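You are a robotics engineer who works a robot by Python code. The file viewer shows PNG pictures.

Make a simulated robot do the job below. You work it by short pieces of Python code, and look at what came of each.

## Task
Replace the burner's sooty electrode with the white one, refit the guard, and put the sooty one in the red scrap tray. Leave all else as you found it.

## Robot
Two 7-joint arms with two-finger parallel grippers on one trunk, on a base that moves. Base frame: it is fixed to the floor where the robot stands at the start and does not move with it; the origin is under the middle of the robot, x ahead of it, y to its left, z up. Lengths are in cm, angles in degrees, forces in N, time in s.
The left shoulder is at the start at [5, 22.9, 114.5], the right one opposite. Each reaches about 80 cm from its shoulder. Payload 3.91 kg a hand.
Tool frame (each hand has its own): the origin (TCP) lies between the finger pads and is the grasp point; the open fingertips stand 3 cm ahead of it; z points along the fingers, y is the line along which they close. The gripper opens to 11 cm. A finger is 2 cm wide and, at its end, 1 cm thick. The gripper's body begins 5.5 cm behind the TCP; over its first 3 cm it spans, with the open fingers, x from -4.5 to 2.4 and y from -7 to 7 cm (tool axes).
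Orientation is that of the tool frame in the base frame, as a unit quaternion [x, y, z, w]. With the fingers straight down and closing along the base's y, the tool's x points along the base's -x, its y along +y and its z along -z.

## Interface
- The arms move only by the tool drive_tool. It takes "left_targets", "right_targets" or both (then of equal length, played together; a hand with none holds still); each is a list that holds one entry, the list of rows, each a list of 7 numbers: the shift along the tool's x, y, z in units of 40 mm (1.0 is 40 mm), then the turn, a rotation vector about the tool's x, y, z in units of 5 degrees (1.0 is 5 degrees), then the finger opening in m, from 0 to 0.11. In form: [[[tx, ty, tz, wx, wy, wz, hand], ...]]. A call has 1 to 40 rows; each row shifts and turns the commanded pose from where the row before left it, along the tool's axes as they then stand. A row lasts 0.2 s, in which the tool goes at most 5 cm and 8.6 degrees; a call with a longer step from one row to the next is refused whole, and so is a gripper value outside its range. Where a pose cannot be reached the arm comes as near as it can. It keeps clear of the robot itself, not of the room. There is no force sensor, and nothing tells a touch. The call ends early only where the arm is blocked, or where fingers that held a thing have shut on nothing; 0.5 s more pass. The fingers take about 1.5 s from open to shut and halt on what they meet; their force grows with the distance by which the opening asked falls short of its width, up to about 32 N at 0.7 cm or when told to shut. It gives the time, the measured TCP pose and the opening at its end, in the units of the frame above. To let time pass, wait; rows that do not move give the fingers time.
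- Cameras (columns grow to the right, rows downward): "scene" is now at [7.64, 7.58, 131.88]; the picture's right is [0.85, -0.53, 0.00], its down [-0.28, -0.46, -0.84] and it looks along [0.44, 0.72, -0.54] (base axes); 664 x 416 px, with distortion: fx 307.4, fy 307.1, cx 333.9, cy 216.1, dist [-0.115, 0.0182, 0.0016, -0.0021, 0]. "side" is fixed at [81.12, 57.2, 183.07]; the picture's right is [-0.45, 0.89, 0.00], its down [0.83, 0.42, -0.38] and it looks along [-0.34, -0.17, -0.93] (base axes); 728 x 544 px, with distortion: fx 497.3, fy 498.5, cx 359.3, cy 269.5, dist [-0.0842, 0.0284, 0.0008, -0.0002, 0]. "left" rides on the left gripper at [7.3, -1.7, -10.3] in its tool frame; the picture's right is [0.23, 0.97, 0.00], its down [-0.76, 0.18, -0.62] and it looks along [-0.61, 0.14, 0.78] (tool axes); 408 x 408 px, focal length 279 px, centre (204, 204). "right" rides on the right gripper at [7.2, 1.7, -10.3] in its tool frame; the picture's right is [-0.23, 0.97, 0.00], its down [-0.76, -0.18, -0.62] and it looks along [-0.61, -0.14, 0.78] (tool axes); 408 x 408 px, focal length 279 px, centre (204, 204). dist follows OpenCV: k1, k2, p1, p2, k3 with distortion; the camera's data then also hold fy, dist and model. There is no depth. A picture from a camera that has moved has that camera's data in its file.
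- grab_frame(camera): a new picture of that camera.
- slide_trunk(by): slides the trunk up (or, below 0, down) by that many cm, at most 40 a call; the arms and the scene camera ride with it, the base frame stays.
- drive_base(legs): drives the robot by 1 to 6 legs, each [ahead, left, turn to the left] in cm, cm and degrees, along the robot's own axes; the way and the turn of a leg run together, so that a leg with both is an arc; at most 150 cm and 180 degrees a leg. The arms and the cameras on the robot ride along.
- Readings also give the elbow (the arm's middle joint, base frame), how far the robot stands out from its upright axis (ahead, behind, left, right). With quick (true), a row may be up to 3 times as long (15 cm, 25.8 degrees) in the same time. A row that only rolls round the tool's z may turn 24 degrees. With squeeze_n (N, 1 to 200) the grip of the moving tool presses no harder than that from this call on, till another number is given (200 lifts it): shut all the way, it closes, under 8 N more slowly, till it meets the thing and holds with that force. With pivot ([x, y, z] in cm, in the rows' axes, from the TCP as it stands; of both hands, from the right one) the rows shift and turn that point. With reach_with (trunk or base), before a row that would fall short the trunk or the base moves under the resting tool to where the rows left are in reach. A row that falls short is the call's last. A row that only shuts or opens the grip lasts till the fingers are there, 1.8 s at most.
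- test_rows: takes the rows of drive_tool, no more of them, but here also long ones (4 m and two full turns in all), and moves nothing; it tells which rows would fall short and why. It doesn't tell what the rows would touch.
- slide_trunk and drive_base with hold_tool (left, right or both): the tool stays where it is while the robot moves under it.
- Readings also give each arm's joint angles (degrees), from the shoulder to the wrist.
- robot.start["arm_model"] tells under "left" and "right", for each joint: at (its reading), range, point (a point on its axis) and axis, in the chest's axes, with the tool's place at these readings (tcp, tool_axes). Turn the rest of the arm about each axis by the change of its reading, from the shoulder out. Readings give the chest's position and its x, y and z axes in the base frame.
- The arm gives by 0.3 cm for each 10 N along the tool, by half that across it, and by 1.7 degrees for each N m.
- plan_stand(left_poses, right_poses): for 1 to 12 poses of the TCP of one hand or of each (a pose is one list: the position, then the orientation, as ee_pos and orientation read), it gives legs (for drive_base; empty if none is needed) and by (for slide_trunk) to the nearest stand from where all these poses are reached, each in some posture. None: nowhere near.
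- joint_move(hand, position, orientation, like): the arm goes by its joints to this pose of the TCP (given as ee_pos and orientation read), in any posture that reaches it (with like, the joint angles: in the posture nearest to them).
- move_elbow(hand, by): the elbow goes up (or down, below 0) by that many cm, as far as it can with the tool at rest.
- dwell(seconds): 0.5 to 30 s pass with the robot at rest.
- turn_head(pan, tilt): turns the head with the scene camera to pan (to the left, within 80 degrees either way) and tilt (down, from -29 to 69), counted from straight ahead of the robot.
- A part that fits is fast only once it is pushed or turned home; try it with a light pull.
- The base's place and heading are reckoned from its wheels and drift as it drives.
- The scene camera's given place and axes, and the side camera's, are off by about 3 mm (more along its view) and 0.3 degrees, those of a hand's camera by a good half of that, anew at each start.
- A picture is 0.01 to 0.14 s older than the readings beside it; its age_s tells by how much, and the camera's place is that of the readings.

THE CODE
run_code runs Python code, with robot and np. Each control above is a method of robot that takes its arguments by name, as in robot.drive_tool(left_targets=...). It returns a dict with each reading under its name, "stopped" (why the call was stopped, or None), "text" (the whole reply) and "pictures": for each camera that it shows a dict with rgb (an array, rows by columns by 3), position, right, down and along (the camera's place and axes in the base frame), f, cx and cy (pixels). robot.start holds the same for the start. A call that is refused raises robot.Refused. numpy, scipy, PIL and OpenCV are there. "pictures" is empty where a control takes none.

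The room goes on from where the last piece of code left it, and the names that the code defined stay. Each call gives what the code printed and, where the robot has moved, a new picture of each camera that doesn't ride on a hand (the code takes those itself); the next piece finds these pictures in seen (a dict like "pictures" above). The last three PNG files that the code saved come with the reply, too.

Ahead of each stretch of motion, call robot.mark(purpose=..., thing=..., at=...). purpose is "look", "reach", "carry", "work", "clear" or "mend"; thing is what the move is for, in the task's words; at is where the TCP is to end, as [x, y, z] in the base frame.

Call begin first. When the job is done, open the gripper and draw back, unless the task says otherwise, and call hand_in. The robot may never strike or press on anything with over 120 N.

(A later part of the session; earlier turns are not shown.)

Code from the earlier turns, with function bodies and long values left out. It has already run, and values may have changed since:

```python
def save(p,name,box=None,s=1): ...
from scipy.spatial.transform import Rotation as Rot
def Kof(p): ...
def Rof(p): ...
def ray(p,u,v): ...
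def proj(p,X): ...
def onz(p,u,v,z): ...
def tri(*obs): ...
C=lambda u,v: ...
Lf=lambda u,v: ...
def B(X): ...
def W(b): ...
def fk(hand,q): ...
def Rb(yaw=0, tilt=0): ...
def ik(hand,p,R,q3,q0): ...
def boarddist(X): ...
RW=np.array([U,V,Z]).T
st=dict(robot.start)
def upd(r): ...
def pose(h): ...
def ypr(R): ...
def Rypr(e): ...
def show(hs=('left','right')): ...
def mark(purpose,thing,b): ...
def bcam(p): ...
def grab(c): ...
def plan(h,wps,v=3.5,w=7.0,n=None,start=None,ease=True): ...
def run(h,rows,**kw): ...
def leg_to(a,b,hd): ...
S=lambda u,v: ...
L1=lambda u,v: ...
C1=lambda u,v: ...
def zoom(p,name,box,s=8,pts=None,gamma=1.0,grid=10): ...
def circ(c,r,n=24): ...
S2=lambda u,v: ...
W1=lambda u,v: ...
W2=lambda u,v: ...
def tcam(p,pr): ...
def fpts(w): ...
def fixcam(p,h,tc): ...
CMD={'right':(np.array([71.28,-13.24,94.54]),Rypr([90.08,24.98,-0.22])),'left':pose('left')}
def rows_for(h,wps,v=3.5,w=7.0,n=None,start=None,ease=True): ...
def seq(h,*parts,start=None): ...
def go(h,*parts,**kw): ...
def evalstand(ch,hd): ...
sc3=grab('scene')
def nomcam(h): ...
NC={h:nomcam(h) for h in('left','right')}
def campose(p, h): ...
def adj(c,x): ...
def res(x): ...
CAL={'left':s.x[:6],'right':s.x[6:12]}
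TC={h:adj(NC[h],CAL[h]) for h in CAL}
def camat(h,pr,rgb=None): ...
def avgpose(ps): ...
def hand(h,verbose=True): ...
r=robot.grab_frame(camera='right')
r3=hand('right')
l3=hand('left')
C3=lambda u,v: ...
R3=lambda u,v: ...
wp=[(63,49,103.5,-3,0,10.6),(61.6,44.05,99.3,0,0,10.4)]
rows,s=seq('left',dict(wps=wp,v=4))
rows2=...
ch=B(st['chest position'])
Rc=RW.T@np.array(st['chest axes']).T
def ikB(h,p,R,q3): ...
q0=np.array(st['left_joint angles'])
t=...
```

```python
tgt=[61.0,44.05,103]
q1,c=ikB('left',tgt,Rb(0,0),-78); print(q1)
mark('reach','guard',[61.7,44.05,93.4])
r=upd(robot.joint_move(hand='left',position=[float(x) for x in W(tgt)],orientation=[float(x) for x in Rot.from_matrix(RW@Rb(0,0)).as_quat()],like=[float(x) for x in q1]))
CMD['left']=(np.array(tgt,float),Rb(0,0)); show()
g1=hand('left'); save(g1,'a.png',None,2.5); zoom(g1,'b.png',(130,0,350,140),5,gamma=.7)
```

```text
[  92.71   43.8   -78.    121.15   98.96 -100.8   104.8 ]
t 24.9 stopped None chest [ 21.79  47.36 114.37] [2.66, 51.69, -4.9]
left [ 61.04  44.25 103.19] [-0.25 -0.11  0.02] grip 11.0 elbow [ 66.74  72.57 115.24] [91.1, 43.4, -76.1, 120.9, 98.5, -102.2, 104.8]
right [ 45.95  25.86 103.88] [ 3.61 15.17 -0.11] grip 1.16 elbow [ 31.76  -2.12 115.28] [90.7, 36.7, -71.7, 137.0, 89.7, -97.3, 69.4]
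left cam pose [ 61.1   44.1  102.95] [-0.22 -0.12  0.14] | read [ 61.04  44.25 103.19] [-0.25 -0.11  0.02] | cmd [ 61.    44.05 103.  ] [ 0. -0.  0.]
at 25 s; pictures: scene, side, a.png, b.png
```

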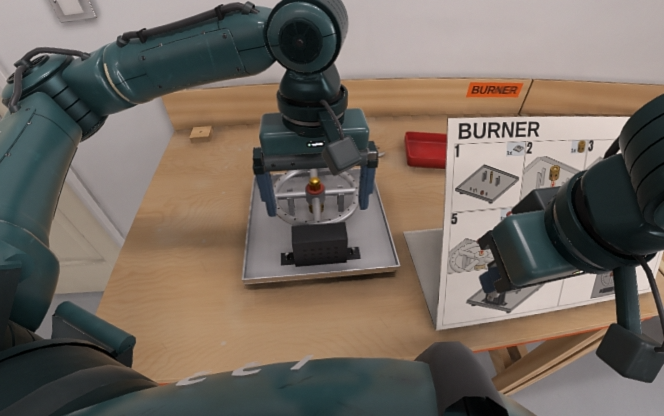

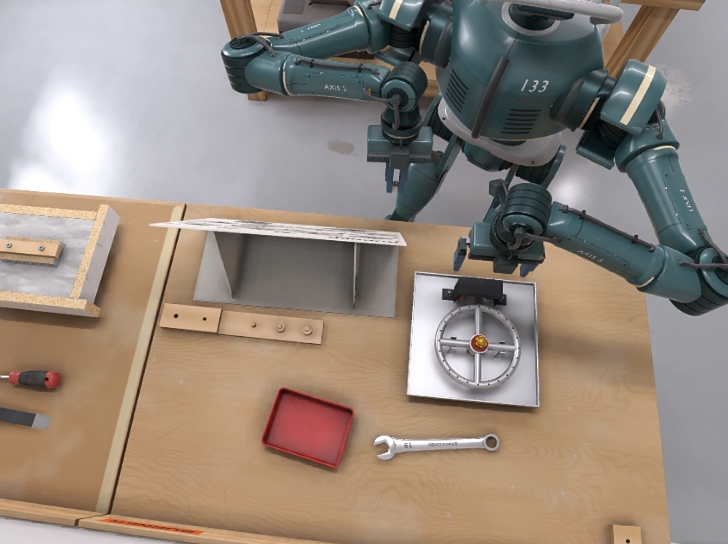

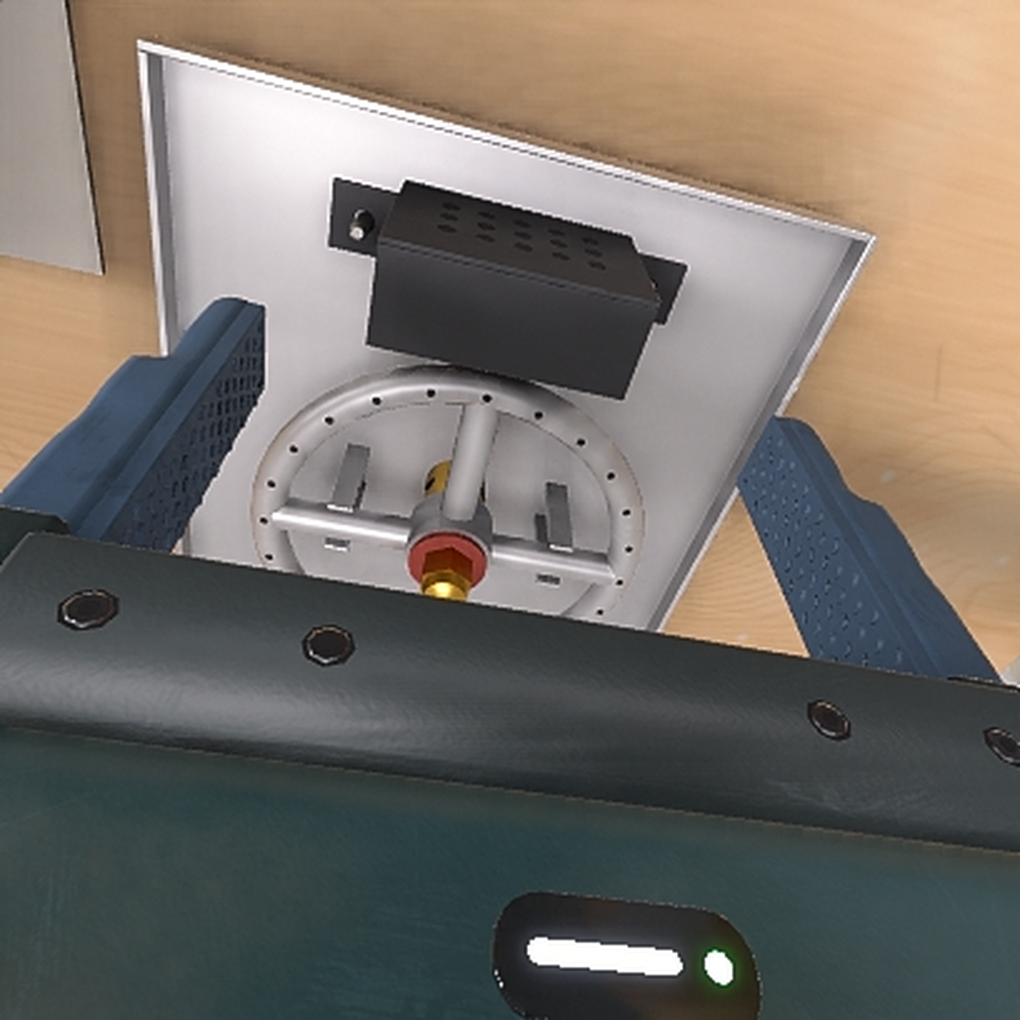

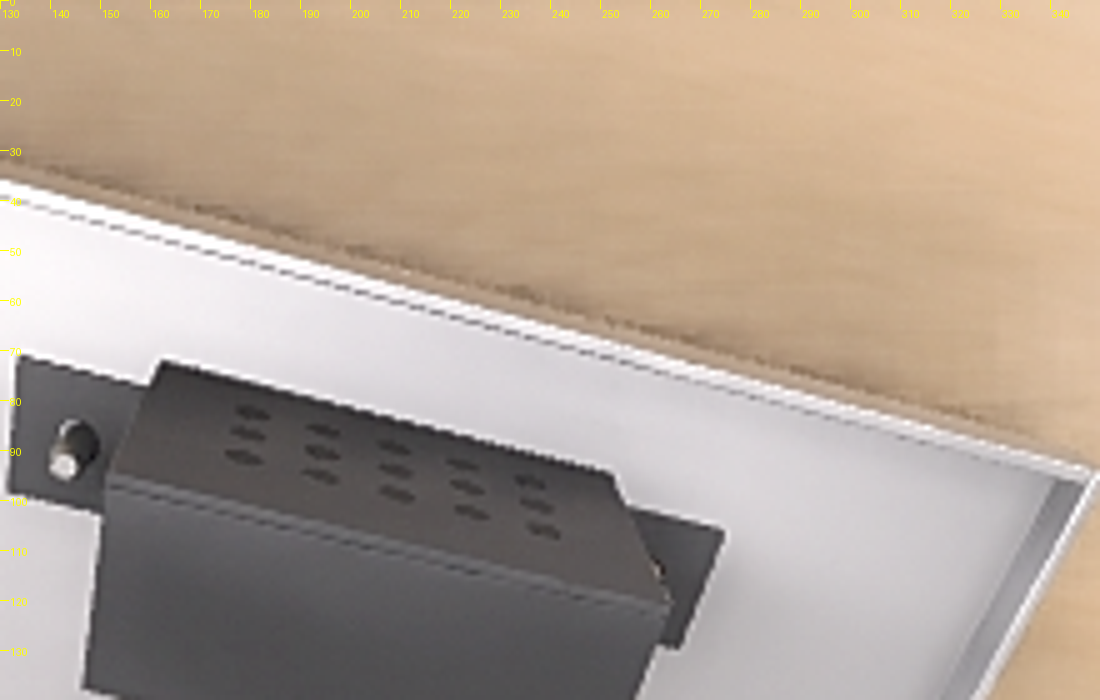

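```python
G1=lambda u,v:(g1,130+u/5,v/5)
g1=camat('left',avgpose([g1['pose'],g1['pose'],CMD['left']]),g1['rgb'])
print('gFR',tri(G1(108,475),R3(708,491)),'gBR',tri(G1(83,688),R3(655,621)))
print('gFRb',tri(G1(162,360),R3(568,212)),'gFLb',tri(G1(613,473),R3(1090,133)))
print('tabFR',tri(G1(17,353),R3(421,256)),'tabBR',tri(G1(8,491),R3(399,360)))
print('pinR top',tri(G1(63,466),R3(492,352)))
print('panFR',tri((g1,137/2.5,38/2.5),R3(88,229)))
for x in((108,475),(671,606),(83,688)): print(onz(*G1(*x),93.4))
print(onz(g1,625/2.5,400/2.5,93.4))
for x in((17,353),(8,491),(727,531),(680,649),(78,441)): print(onz(*G1(*x),87.3))
print('stand',tri((g1,104/2.5,275/2.5),C3(1063,440)))
print('ring hole',tri((g1,487/2.5,398/2.5),C3(552,377)),tri((g1,264/2.5,521/2.5),C3(783,175)))
print('nut',tri((g1,443/2.5,590/2.5),C3(534,136)))
rows2,s=seq('left',dict(wps=[(61.6,44,93.4,0,0,10.4)],n=3),dict(wps=[(61.6,44,101,0,0,10.4)],n=2),dict(wps=[(51,45,100,0,0,10.4)],n=3),dict(wps=[(51,45,91.5,0,0,10.4)],n=2),dict(wps=[(51,45,99,0,0,10.4)],n=2),dict(wps=[(62.5,46,97,0,-15,10.4)],n=4),dict(wps=[(62.5,46,92.3,0,-15,10.4)],n=2))
t=robot.test_rows(left_targets=[rows2]); print(t['text'])
```

```text
gFR (array([60.49, 39.94, 93.34]), array([0., 0.])) gBR (array([63.8 , 39.94, 93.33]), array([0.03, 0.03]))
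gFRb (array([60.46, 39.94, 87.04]), array([0.03, 0.03])) gFLb (array([60.51, 48.36, 87.04]), array([0.03, 0.03]))
tabFR (array([60.86, 37.49, 87.18]), array([0.01, 0.01])) tabBR (array([63.31, 37.48, 87.21]), array([0.03, 0.03]))
pinR top (array([62.23, 38.59, 88.33]), array([0.02, 0.02]))
panFR (array([58.01, 31.6 , 88.27]), array([0.02, 0.02]))
[60.47 39.95 93.4 ]
[60.49 48.38 93.4 ]
[63.79 39.93 93.4 ]
[63.86 48.41 93.4 ]
[60.83 37.51 87.3 ]
[63.26 37.51 87.3 ]
[60.95 50.77 87.3 ]
[63.37 50.75 87.3 ]
[62.07 38.69 87.3 ]
stand (array([68.13, 27.45, 83.33]), array([0.13, 0.13]))
ring hole (array([66.33, 44.14, 90.59]), array([0.09, 0.09])) (array([76.74, 35.56, 87.87]), array([0.1, 0.1]))
nut (array([74.68, 44.02, 92.38]), array([0.2, 0.2]))
every row is in reach
at 25 s; pictures: scene, side
```

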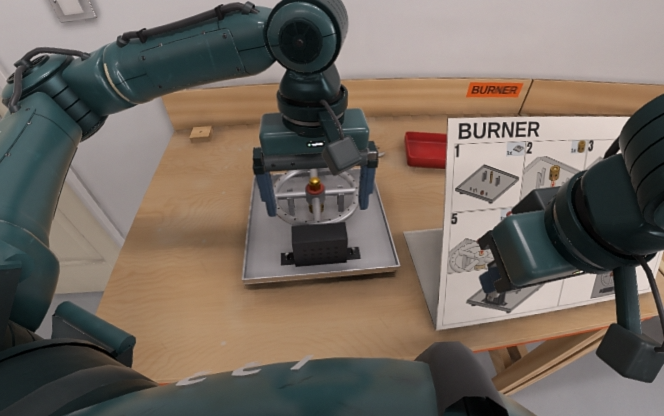

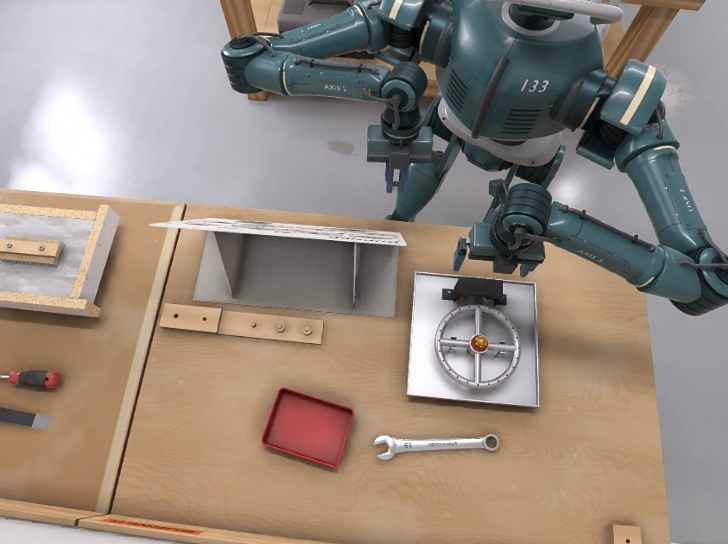

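```python
print('spot',tri((g1,887/2.5,476/2.5),(l3,456/2.5,113/2.5)),tri((g1,742/2.5,639/2.5),(l3,487/2.5,385/2.5)))
print('ring holes',[tri((g1,a/2.5,b/2.5),(l3,c/2.5,d/2.5)) for a,b,c,d in((620,581,146,332),(628,549,114,289),(626,513,70,248),(611,476,17,213))])
go('left',dict(wps=[(62.05,44.12,97.5,-0.3,0,10.6),(62.1,44.12,93.5,-0.3,0,9.8)],v=2.5))
g2=hand('left'); save(g2,'a.png',None,2.5)
GP=np.array([[a,b,z] for a in(60.48,63.82) for b in(39.94,48.38) for z in(87.04,93.34)])
zoom(g2,'b.png',(80,90,340,270),4,GP,gamma=.7)
```

```text
spot (array([69.31, 65.41, 84.93]), array([0.04, 0.04])) (array([82.3 , 63.47, 85.  ]), array([0.08, 0.08]))
ring holes [(array([73.06, 51.52, 91.99]), array([0., 0.])), (array([71.17, 51.26, 92.  ]), array([0.04, 0.04])), (array([69.36, 50.55, 92.02]), array([0.04, 0.04])), (array([67.79, 49.41, 92.  ]), array([0.04, 0.04]))]
t 26.9 stopped None chest [ 21.7   47.3  114.66] [2.66, 51.69, -4.9]
left [62.22 44.13 93.59] [-0.25  0.13  0.09] grip 9.7 elbow [ 66.2   73.62 110.89] [80.9, 45.1, -83.9, 121.1, 84.2, -93.2, 101.6]
 rows 7 err [0.12 0.01 0.09] [0.05 0.13 0.09]
left cam pose [62.15 44.27 93.46] [-0.22  0.11  0.26] | read [62.22 44.13 93.59] [-0.25  0.13  0.09] | cmd [62.1  44.12 93.5 ] [-0.3 -0.   0. ]
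at 27 s; pictures: scene, side, a.png, b.png
```

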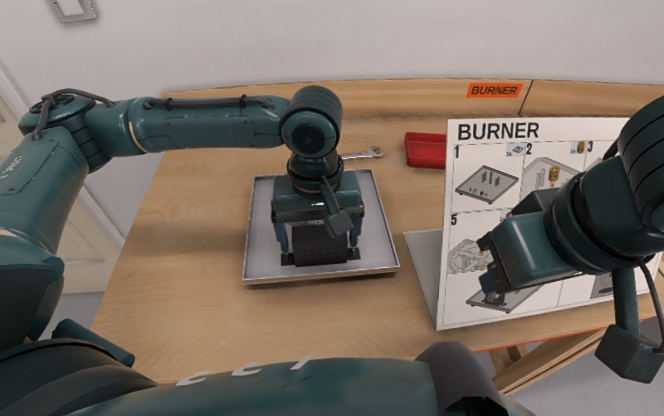

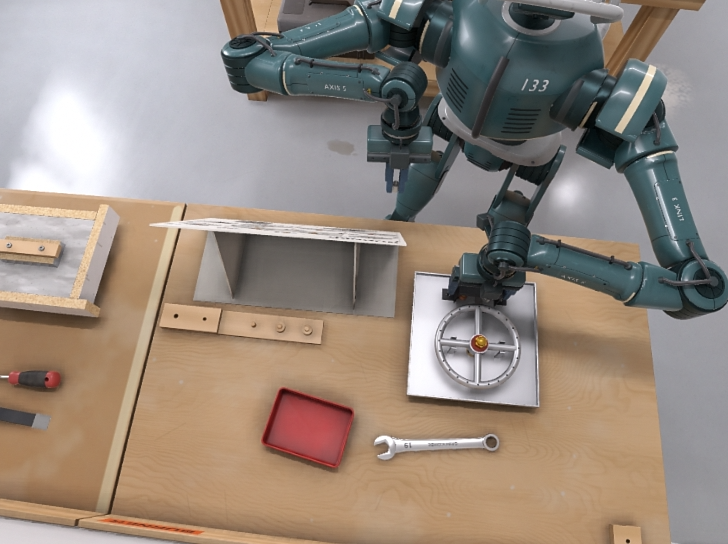

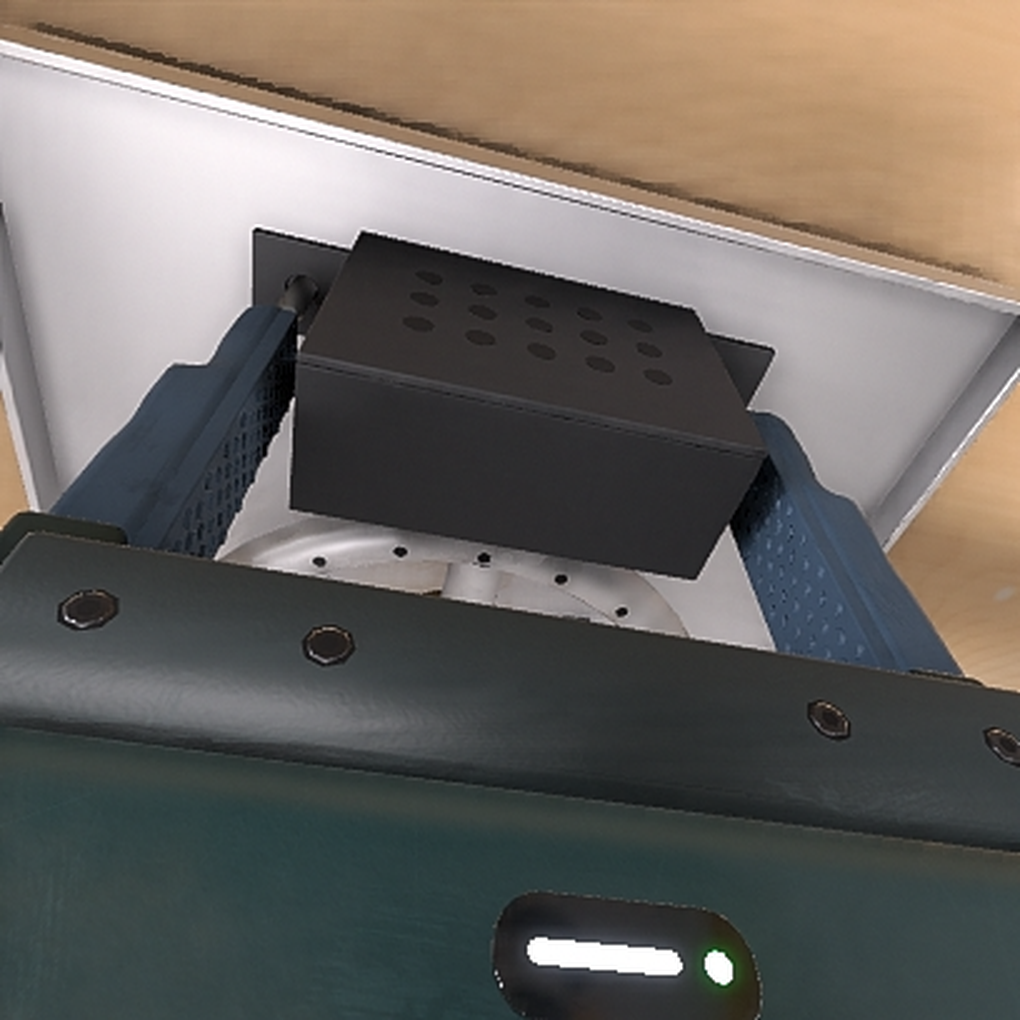

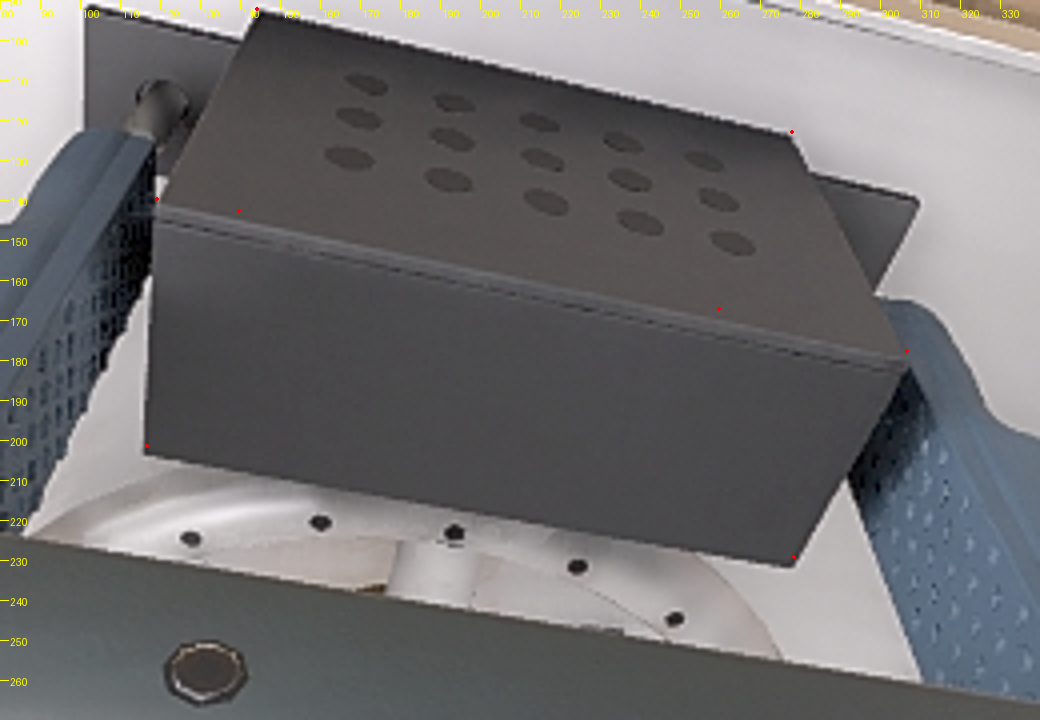

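```python
go('left',7.4)
g3=hand('left')
mark('carry','guard',[62.1,44.12,96])
go('left',dict(wps=[(62.1,44.12,96.0,-0.3,0,7.4)],v=1.0))
g4=hand('left'); r4=hand('right'); save(g3,'a.png',None,2); save(g4,'b.png',None,2); zoom(r4,'c.png',(250,110,408,230),6,gamma=.7)
```

```text
t 27.5 stopped None chest [ 21.69  47.3  114.66] [2.66, 51.69, -4.9]
left [62.23 44.13 93.62] [-0.25  0.25  0.07] grip 8.36 elbow [ 66.26  73.87 111.21] [80.9, 45.2, -83.9, 121.1, 84.2, -93.2, 101.6]
 rows 1 err [0.13 0.01 0.12] [0.05 0.25 0.07]
left cam pose [62.15 44.26 93.48] [-0.22  0.12  0.2 ] | read [62.23 44.13 93.62] [-0.25  0.25  0.07] | cmd [62.1  44.12 93.5 ] [-0.3 -0.   0. ]
t 28.8 stopped None chest [ 21.71  47.31 114.66] [2.66, 51.69, -4.9]
left [62.14 44.19 96.06] [-0.25  0.25  0.07] grip 8.36 elbow [ 66.37  73.28 112.33] [83.3, 45.0, -81.6, 121.4, 87.8, -95.8, 102.1]
 rows 5 err [0.04 0.07 0.06] [0.05 0.25 0.07]
left cam pose [62.15 44.12 96.  ] [-0.3   0.21  0.2 ] | read [62.14 44.19 96.06] [-0.25  0.25  0.07] | cmd [62.1  44.12 96.  ] [-0.3 -0.   0. ]
right cam pose [ 45.98  25.84 103.88] [ 3.68 15.1  -0.17] | read [ 45.95  25.85 103.88] [ 3.61 15.17 -0.11] | cmd [ 46.03  25.84 103.86] [ 3.61 15.17 -0.11]
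at 29 s; pictures: scene, side, a.png, b.png, c.png
```

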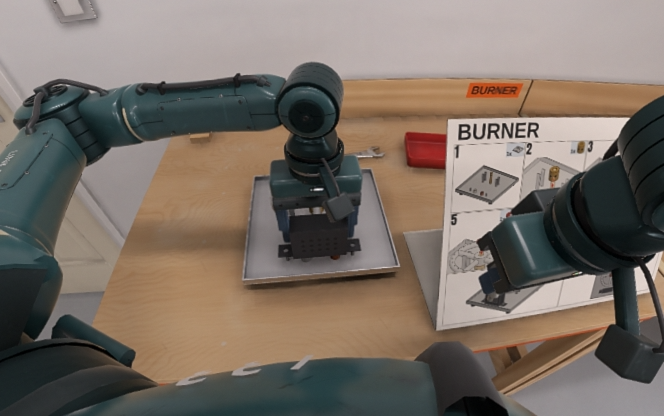

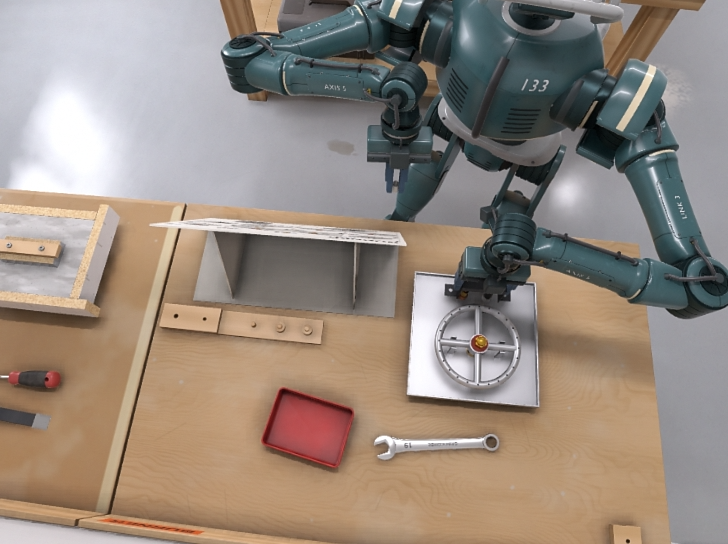

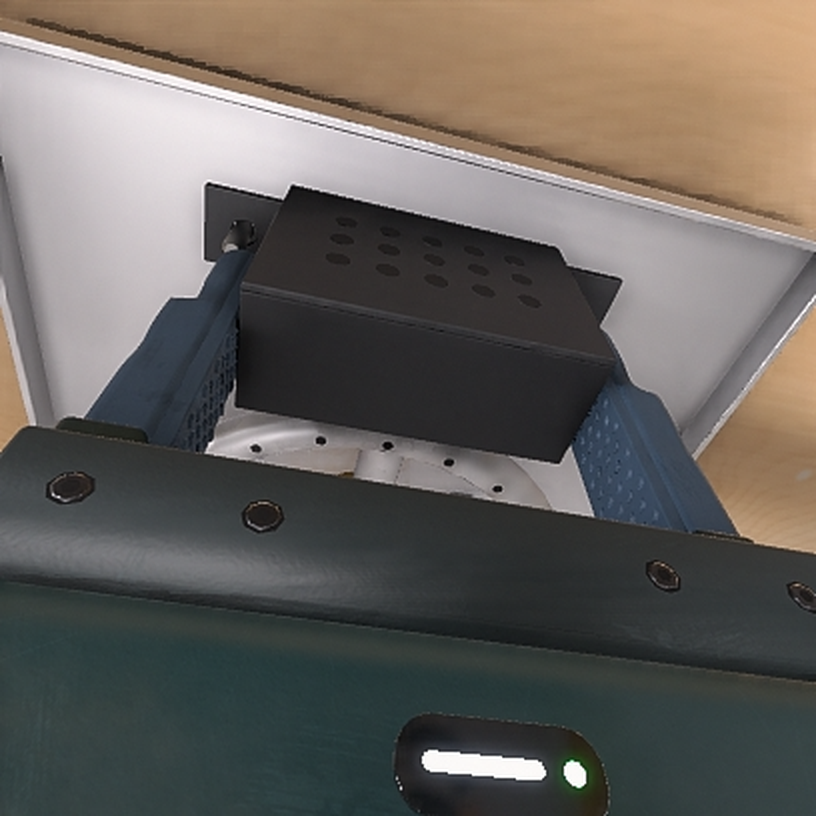

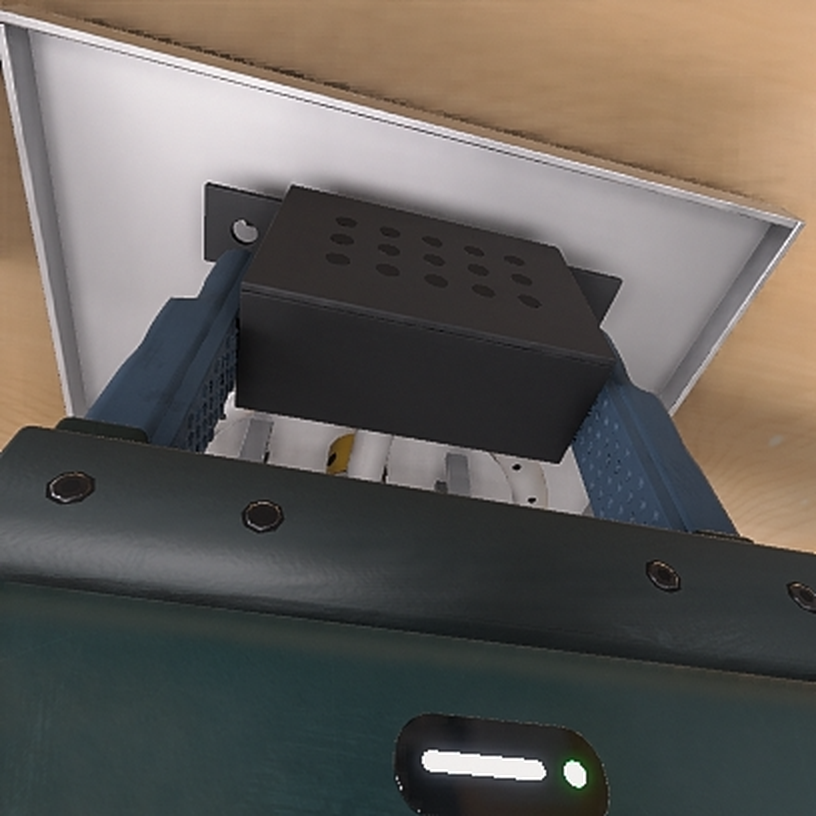

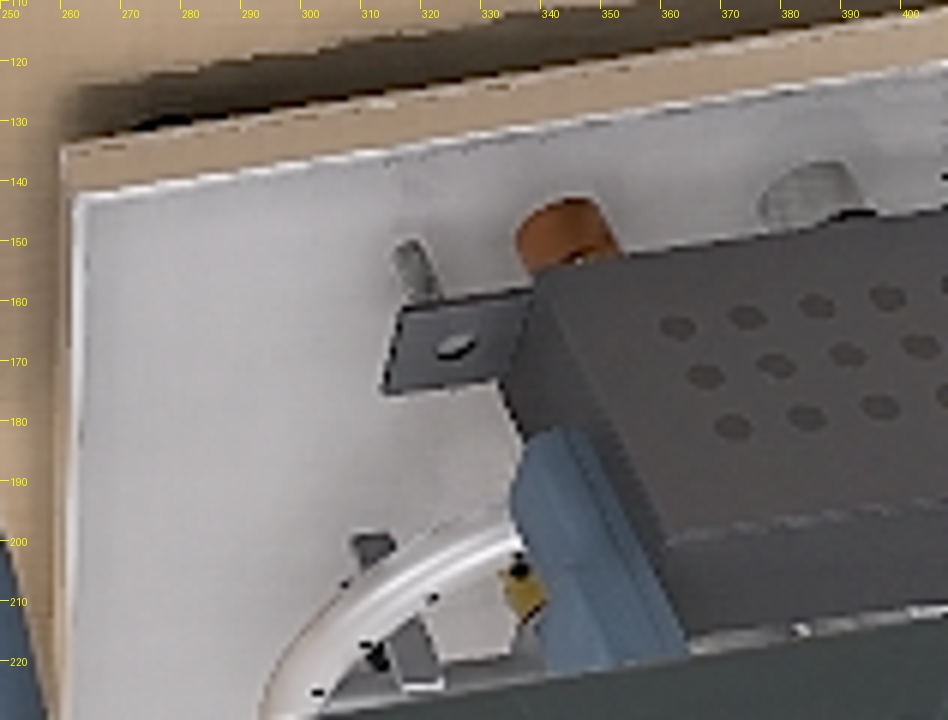

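```python
mark('carry','guard',[52,45,91.42])
go('left',dict(wps=[(60.5,44.15,97.6,-0.3,0,7.4),(55,44.8,97.2,-0.3,0,7.4),(52.1,45,94.3,-0.3,0,7.4),(52,45,92.2,-0.3,0,7.4)],v=3),dict(wps=[(52,45,91.42,-0.3,0,7.4)],n=2))
g5=hand('left'); r5=hand('right'); save(g5,'a.png',None,2); zoom(r5,'c.png',(250,0,408,230),5,gamma=.7)
```

```text
t 31.1 stopped None chest [ 21.82  47.26 114.54] [2.66, 51.69, -4.9]
left [51.98 44.96 91.49] [-0.25  0.25  0.07] grip 8.36 elbow [ 66.83  71.09 109.34] [78.3, 39.8, -88.3, 136.9, 79.6, -92.9, 123.0]
 rows 10 err [-0.02 -0.04  0.07] [0.05 0.25 0.07]
left cam pose [52.   44.92 91.37] [-0.19  0.21  0.15] | read [51.98 44.96 91.49] [-0.25  0.25  0.07] | cmd [52.   45.   91.42] [-0.3 -0.   0. ]
right cam pose [ 45.99  25.85 103.87] [ 3.68 15.1  -0.17] | read [ 45.96  25.86 103.88] [ 3.61 15.17 -0.11] | cmd [ 46.03  25.84 103.86] [ 3.61 15.17 -0.11]
at 31 s; pictures: scene, side, a.png, c.png
```

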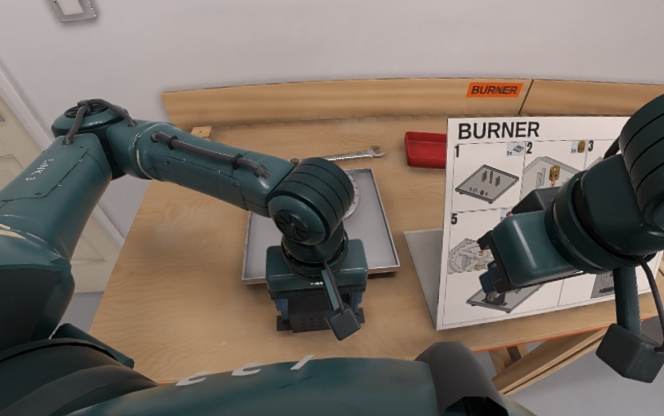

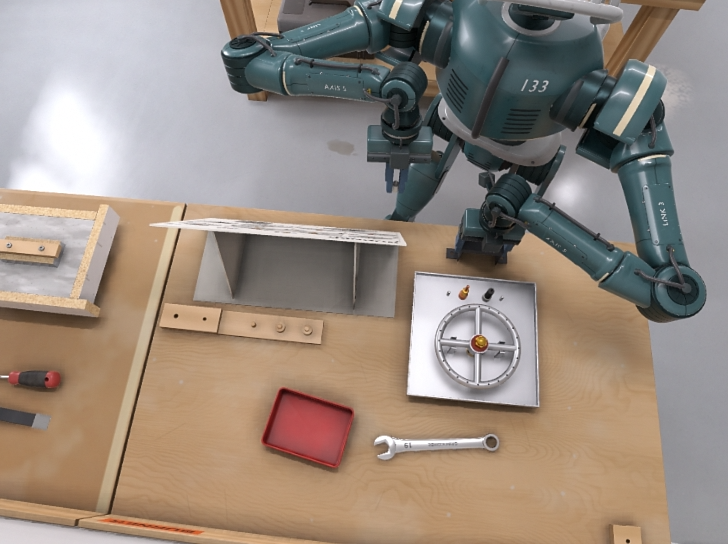

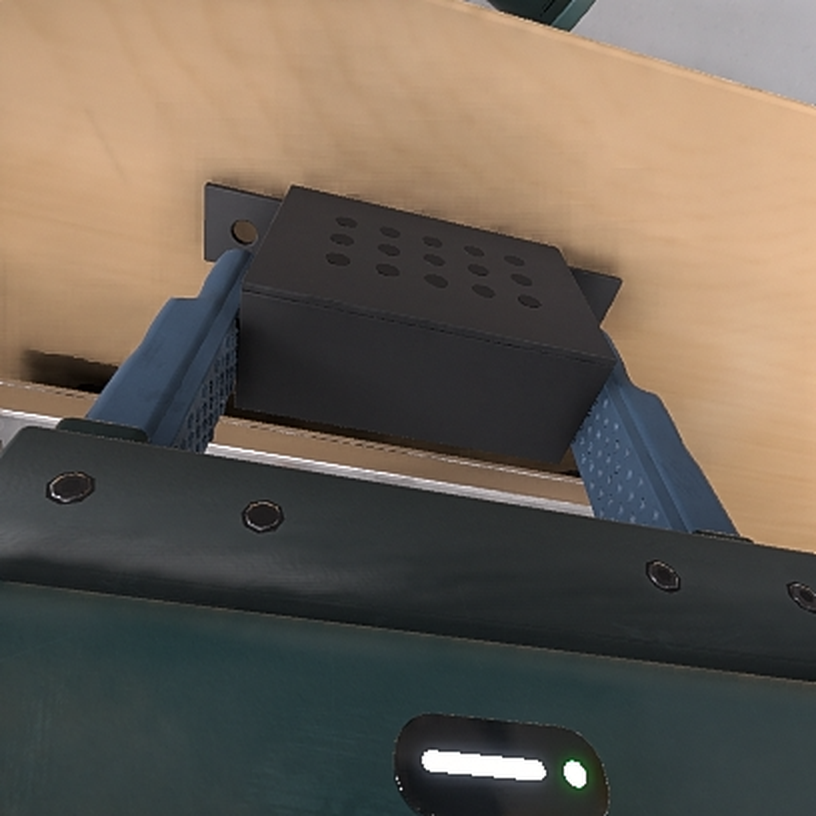

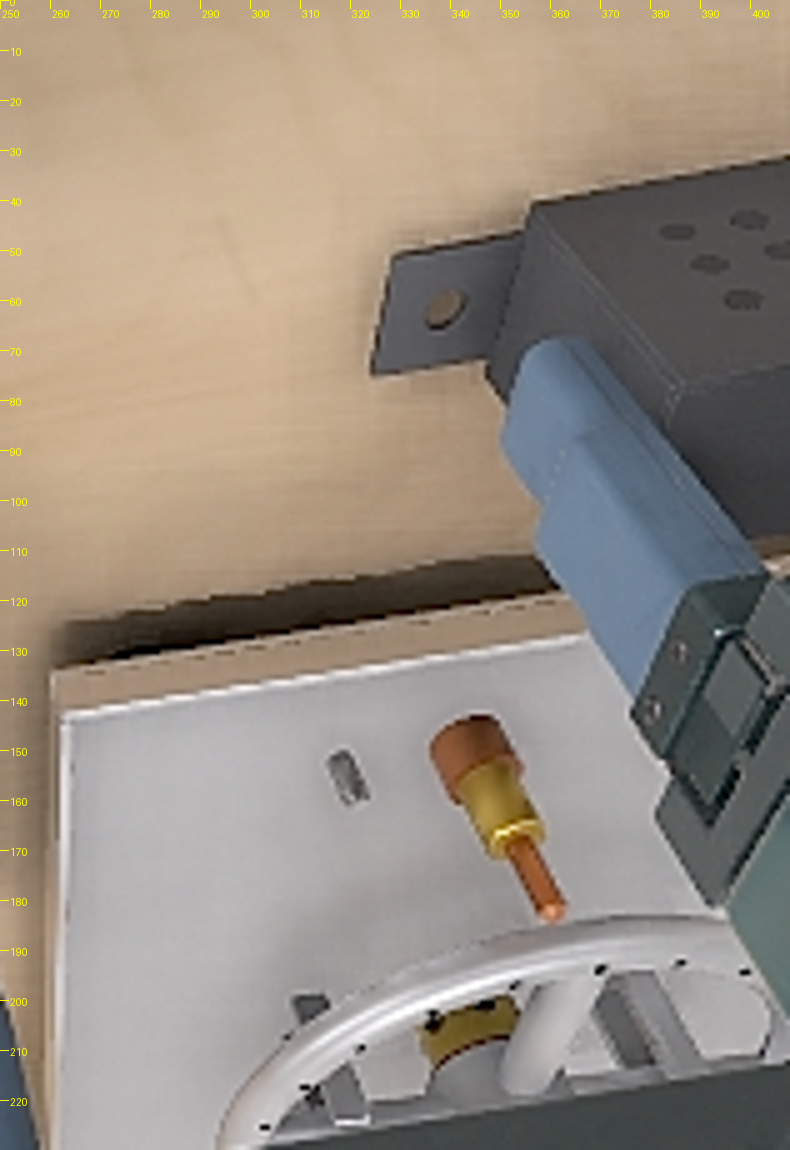

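```python
mark('clear','guard',[52,45,96])
go('left',10.0)
mark('reach','sooty electrode',[62.8,46.45,92.2])
go('left',dict(wps=[(52.1,45,95.5,-0.3,0,10),(55.5,45.5,98.8,0,-8,8),(61,46.3,98.8,0,-17,4.6),(63.6,46.45,97.3,0,-20,3.4)],v=2.8,w=5))
s1=hand('left'); r6=hand('right'); save(s1,'a.png',None,2.5); zoom(s1,'b.png',(90,60,290,200),6,gamma=.7); zoom(r6,'c.png',(300,120,408,200),9,gamma=.7)
```

```text
t 31.7 stopped None chest [ 21.81  47.26 114.54] [2.66, 51.69, -4.9]
left [51.98 44.96 91.49] [-0.25  0.25  0.07] grip 9.98 elbow [ 66.83  71.09 109.34] [78.3, 39.8, -88.3, 136.9, 79.6, -92.9, 123.0]
 rows 1 err [-0.02 -0.04  0.07] [0.05 0.25 0.07]
t 34.0 stopped None chest [ 21.8   47.26 114.54] [2.66, 51.69, -4.9]
left [63.55 46.39 97.18] [  0.07 -20.06  -0.01] grip 3.43 elbow [ 65.45  75.77 110.87] [79.5, 49.1, -75.9, 108.8, 105.7, -99.3, 88.1]
 rows 9 err [-0.05 -0.06 -0.12] [ 0.07 -0.06 -0.01]
left cam pose [63.83 46.54 97.12] [  0.02 -20.04   0.05] | read [63.55 46.39 97.18] [  0.07 -20.06  -0.01] | cmd [63.6  46.45 97.3 ] [  0. -20.   0.]
right cam pose [ 45.98  25.84 103.88] [ 3.67 15.11 -0.17] | read [ 45.95  25.85 103.88] [ 3.61 15.17 -0.11] | cmd [ 46.03  25.84 103.86] [ 3.61 15.17 -0.11]
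at 34 s; pictures: scene, side, a.png, b.png, c.png
```

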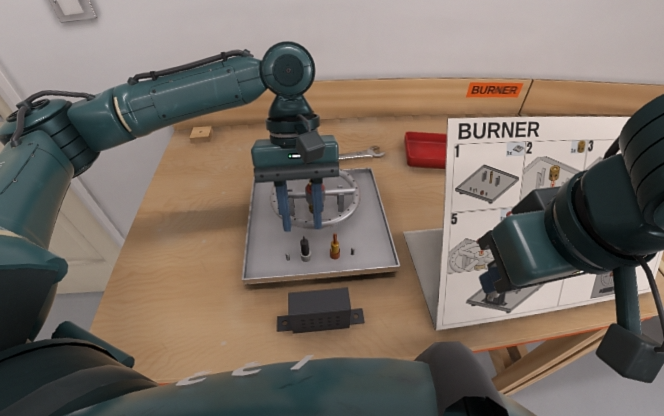

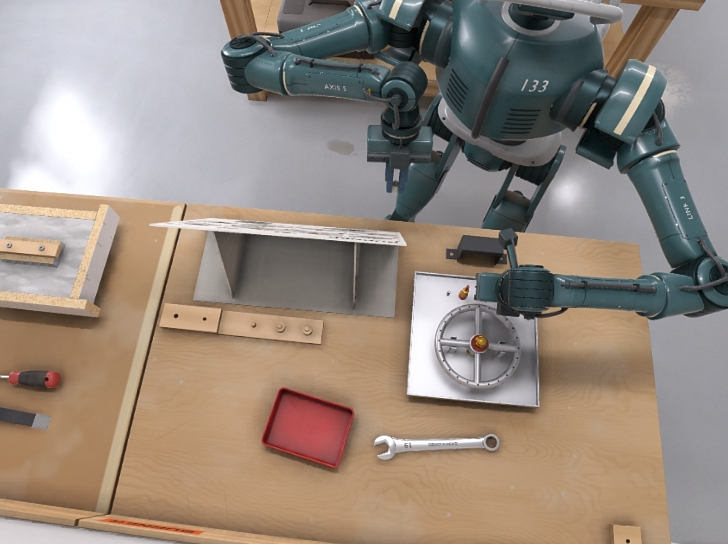

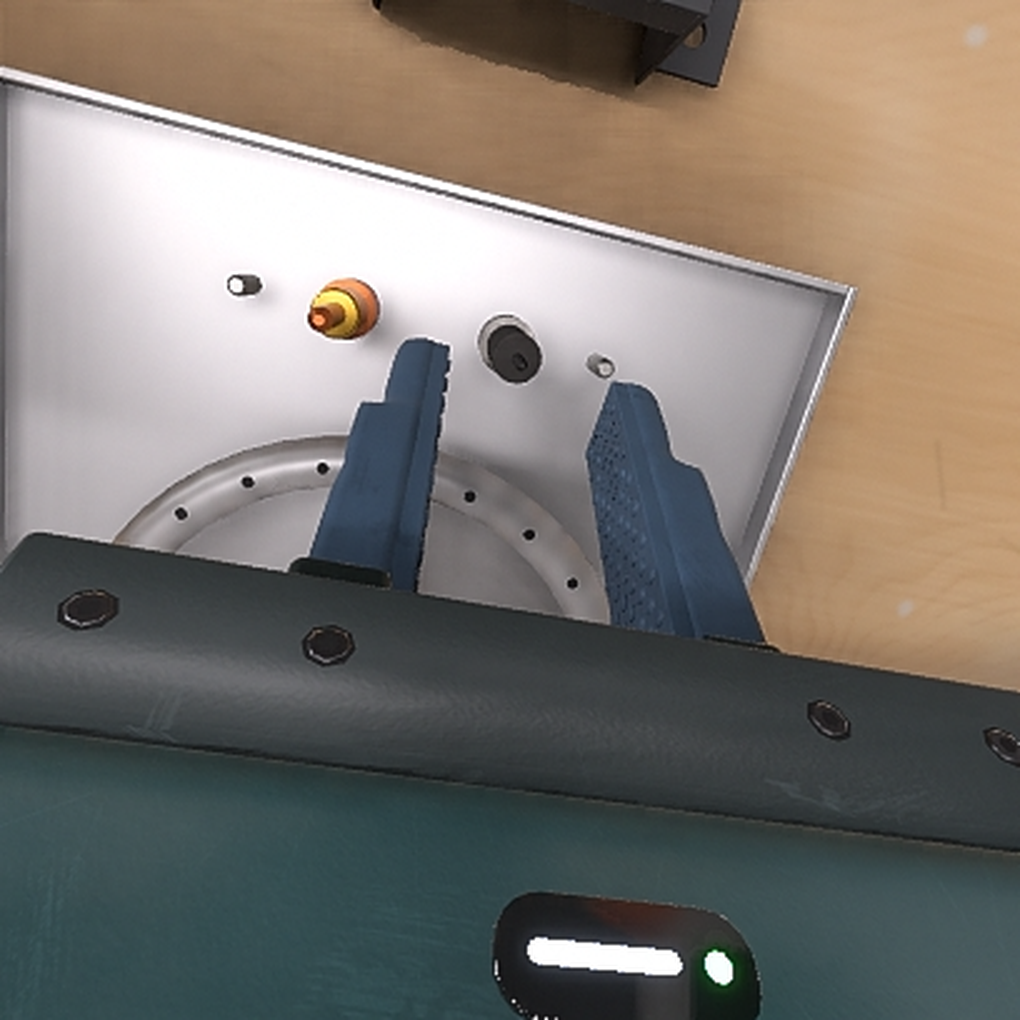

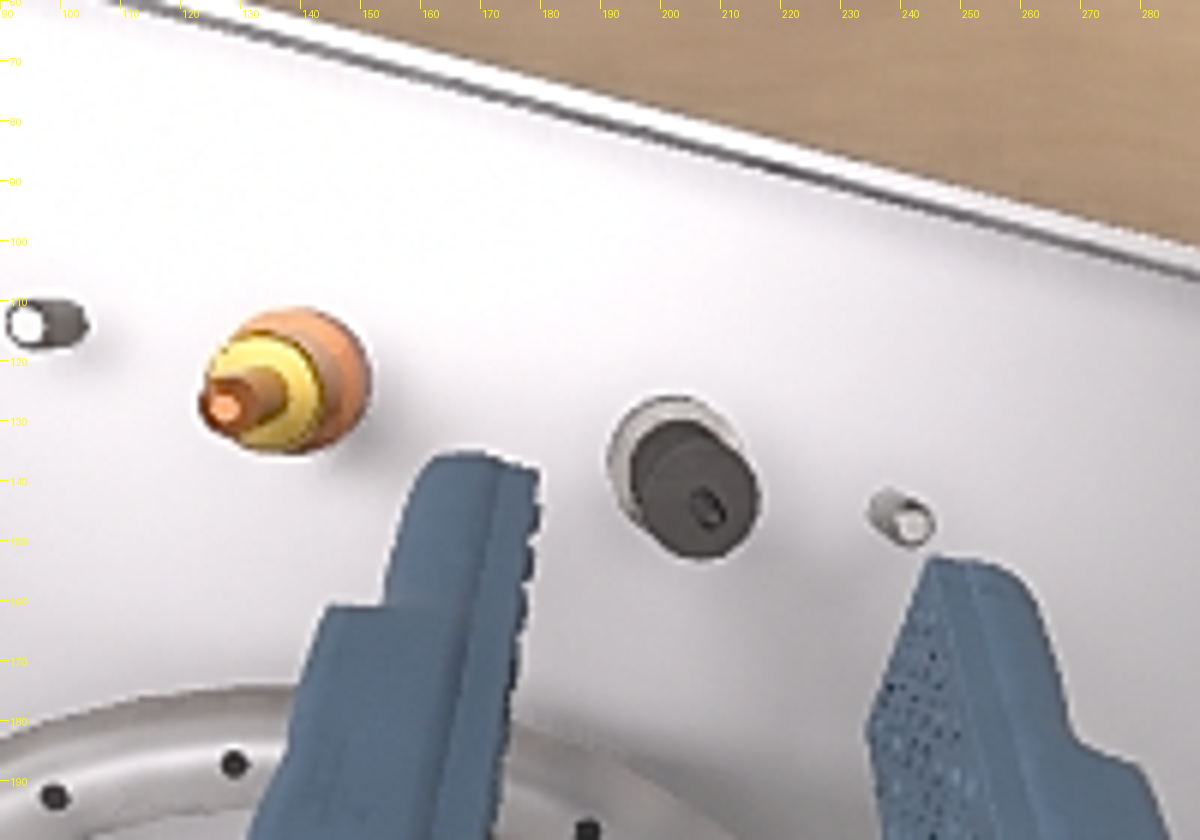

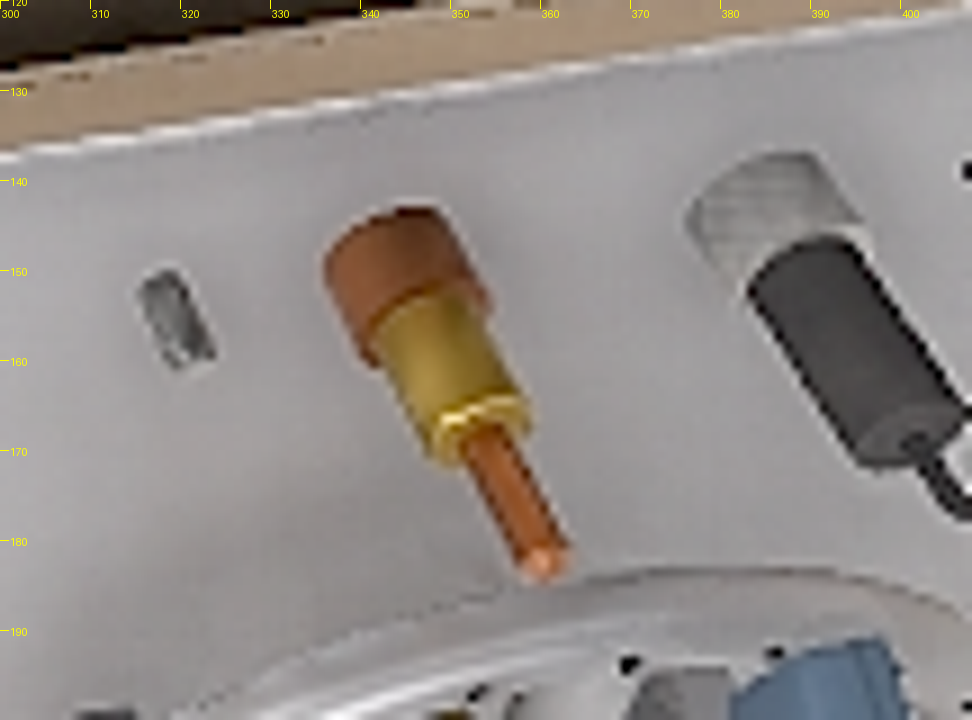

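```python
S1=lambda u,v:(s1,90+u/6,60+v/6); R6=lambda u,v:(r6,300+u/9,120+v/9)
print('el top',tri(S1(704,502),R6(912,437)))
print('tc tip',tri(S1(225,408),R6(541,567)))
print('pinR',tri(S1(27,324),R6(192,360)))
print('pinL',onz(*S1(912,525),88.35),'pinR',onz(*S1(27,324),88.35))
print('sock',onz(*S1(676,462),88.4))
X=tri(S1(704,502),R6(912,437))[0]
pts=np.r_[circ(X,.6),circ(X-[0,0,3],.6),circ(X-[0,0,3],.85),circ([X[0],X[1],87.04],.85)]
zoom(r6,'a.png',(360,125,408,185),16,pts,gamma=.7); zoom(s1,'b.png',(180,115,230,165),16,pts,gamma=.7)
```

```text
el top (array([62.07, 46.47, 91.49]), array([0.05, 0.05]))
tc tip (array([62.05, 41.6 , 92.67]), array([0.06, 0.06]))
pinR (array([61.98, 38.61, 88.55]), array([0.02, 0.02]))
pinL [62.08 49.54 88.35] pinR [61.98 38.57 88.35]
sock [61.93 46.41 88.4 ]
at 34 s; pictures: a.png, b.png
```

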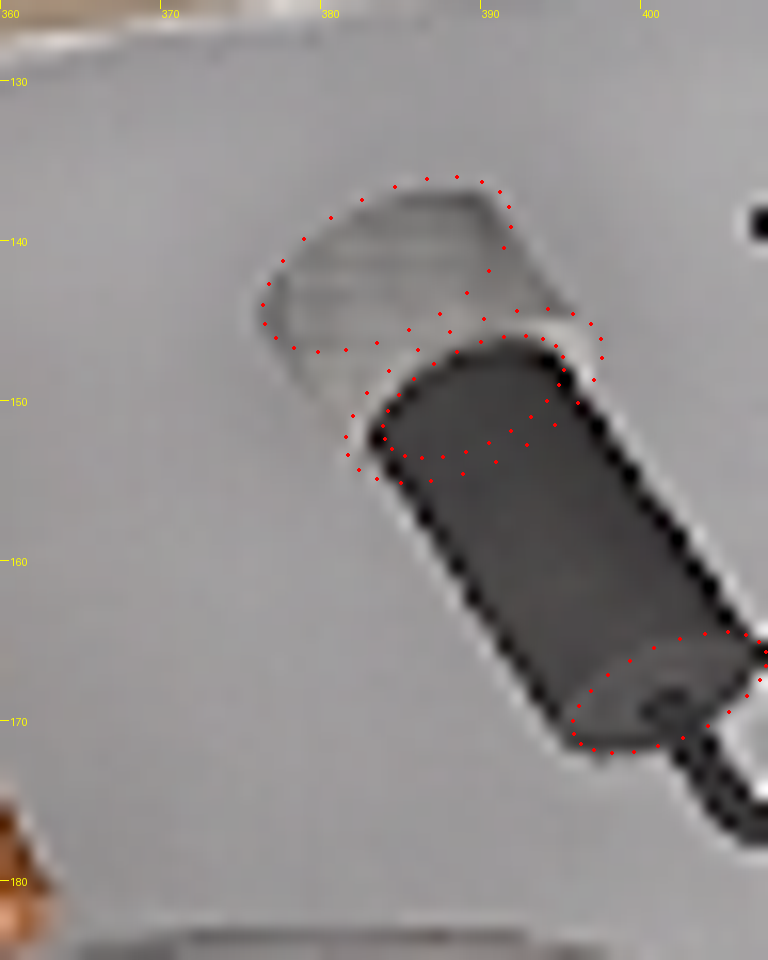

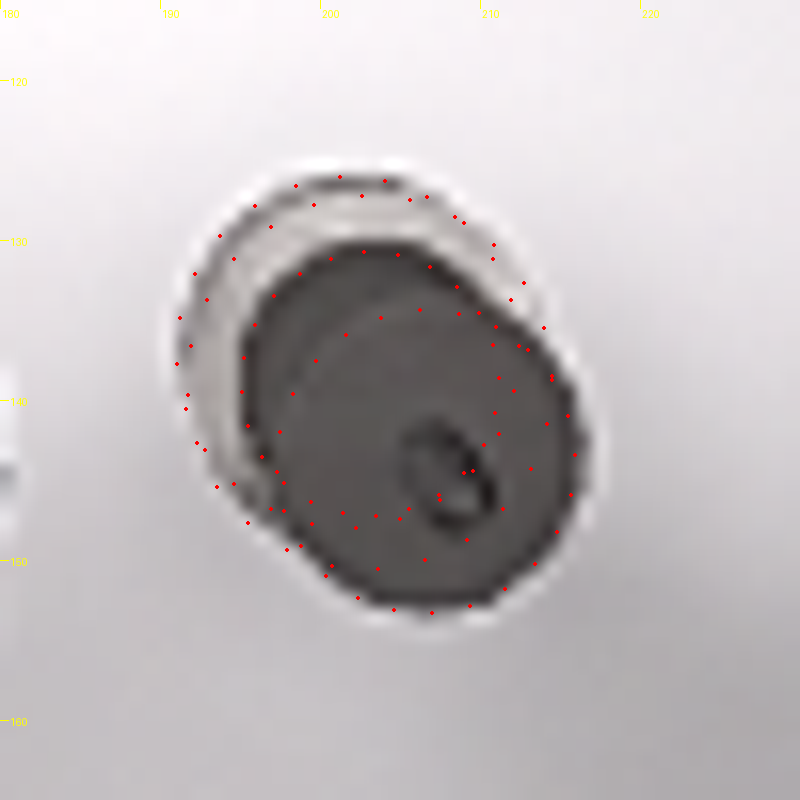

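```python
mark('reach','sooty electrode',[62.75,46.47,92.45])
go('left',dict(wps=[(62.75,46.47,92.45,0,-20,3.0)],v=2))
s2=hand('left'); zoom(s2,'a.png',(150,110,270,230),7,pts,gamma=.7); r7=hand('right'); zoom(r7,'b.png',(300,120,408,200),8,gamma=.7)
```

```text
t 35.2 stopped None chest [ 21.84  47.2  114.64] [2.66, 51.69, -4.9]
left [62.68 46.57 92.41] [  0.07 -20.06  -0.01] grip 3.09 elbow [ 65.35  76.43 109.67] [75.3, 49.6, -79.9, 110.3, 100.7, -93.5, 87.2]
 rows 5 err [-0.07  0.1  -0.04] [ 0.07 -0.06 -0.01]
left cam pose [62.79 46.65 92.42] [ -0.01 -20.1    0.15] | read [62.68 46.57 92.41] [  0.07 -20.06  -0.01] | cmd [62.75 46.47 92.45] [  0. -20.   0.]
right cam pose [ 45.97  25.85 103.87] [ 3.68 15.1  -0.17] | read [ 45.95  25.85 103.87] [ 3.61 15.17 -0.11] | cmd [ 46.03  25.84 103.86] [ 3.61 15.17 -0.11]
at 35 s; pictures: scene, side, a.png, b.png
```

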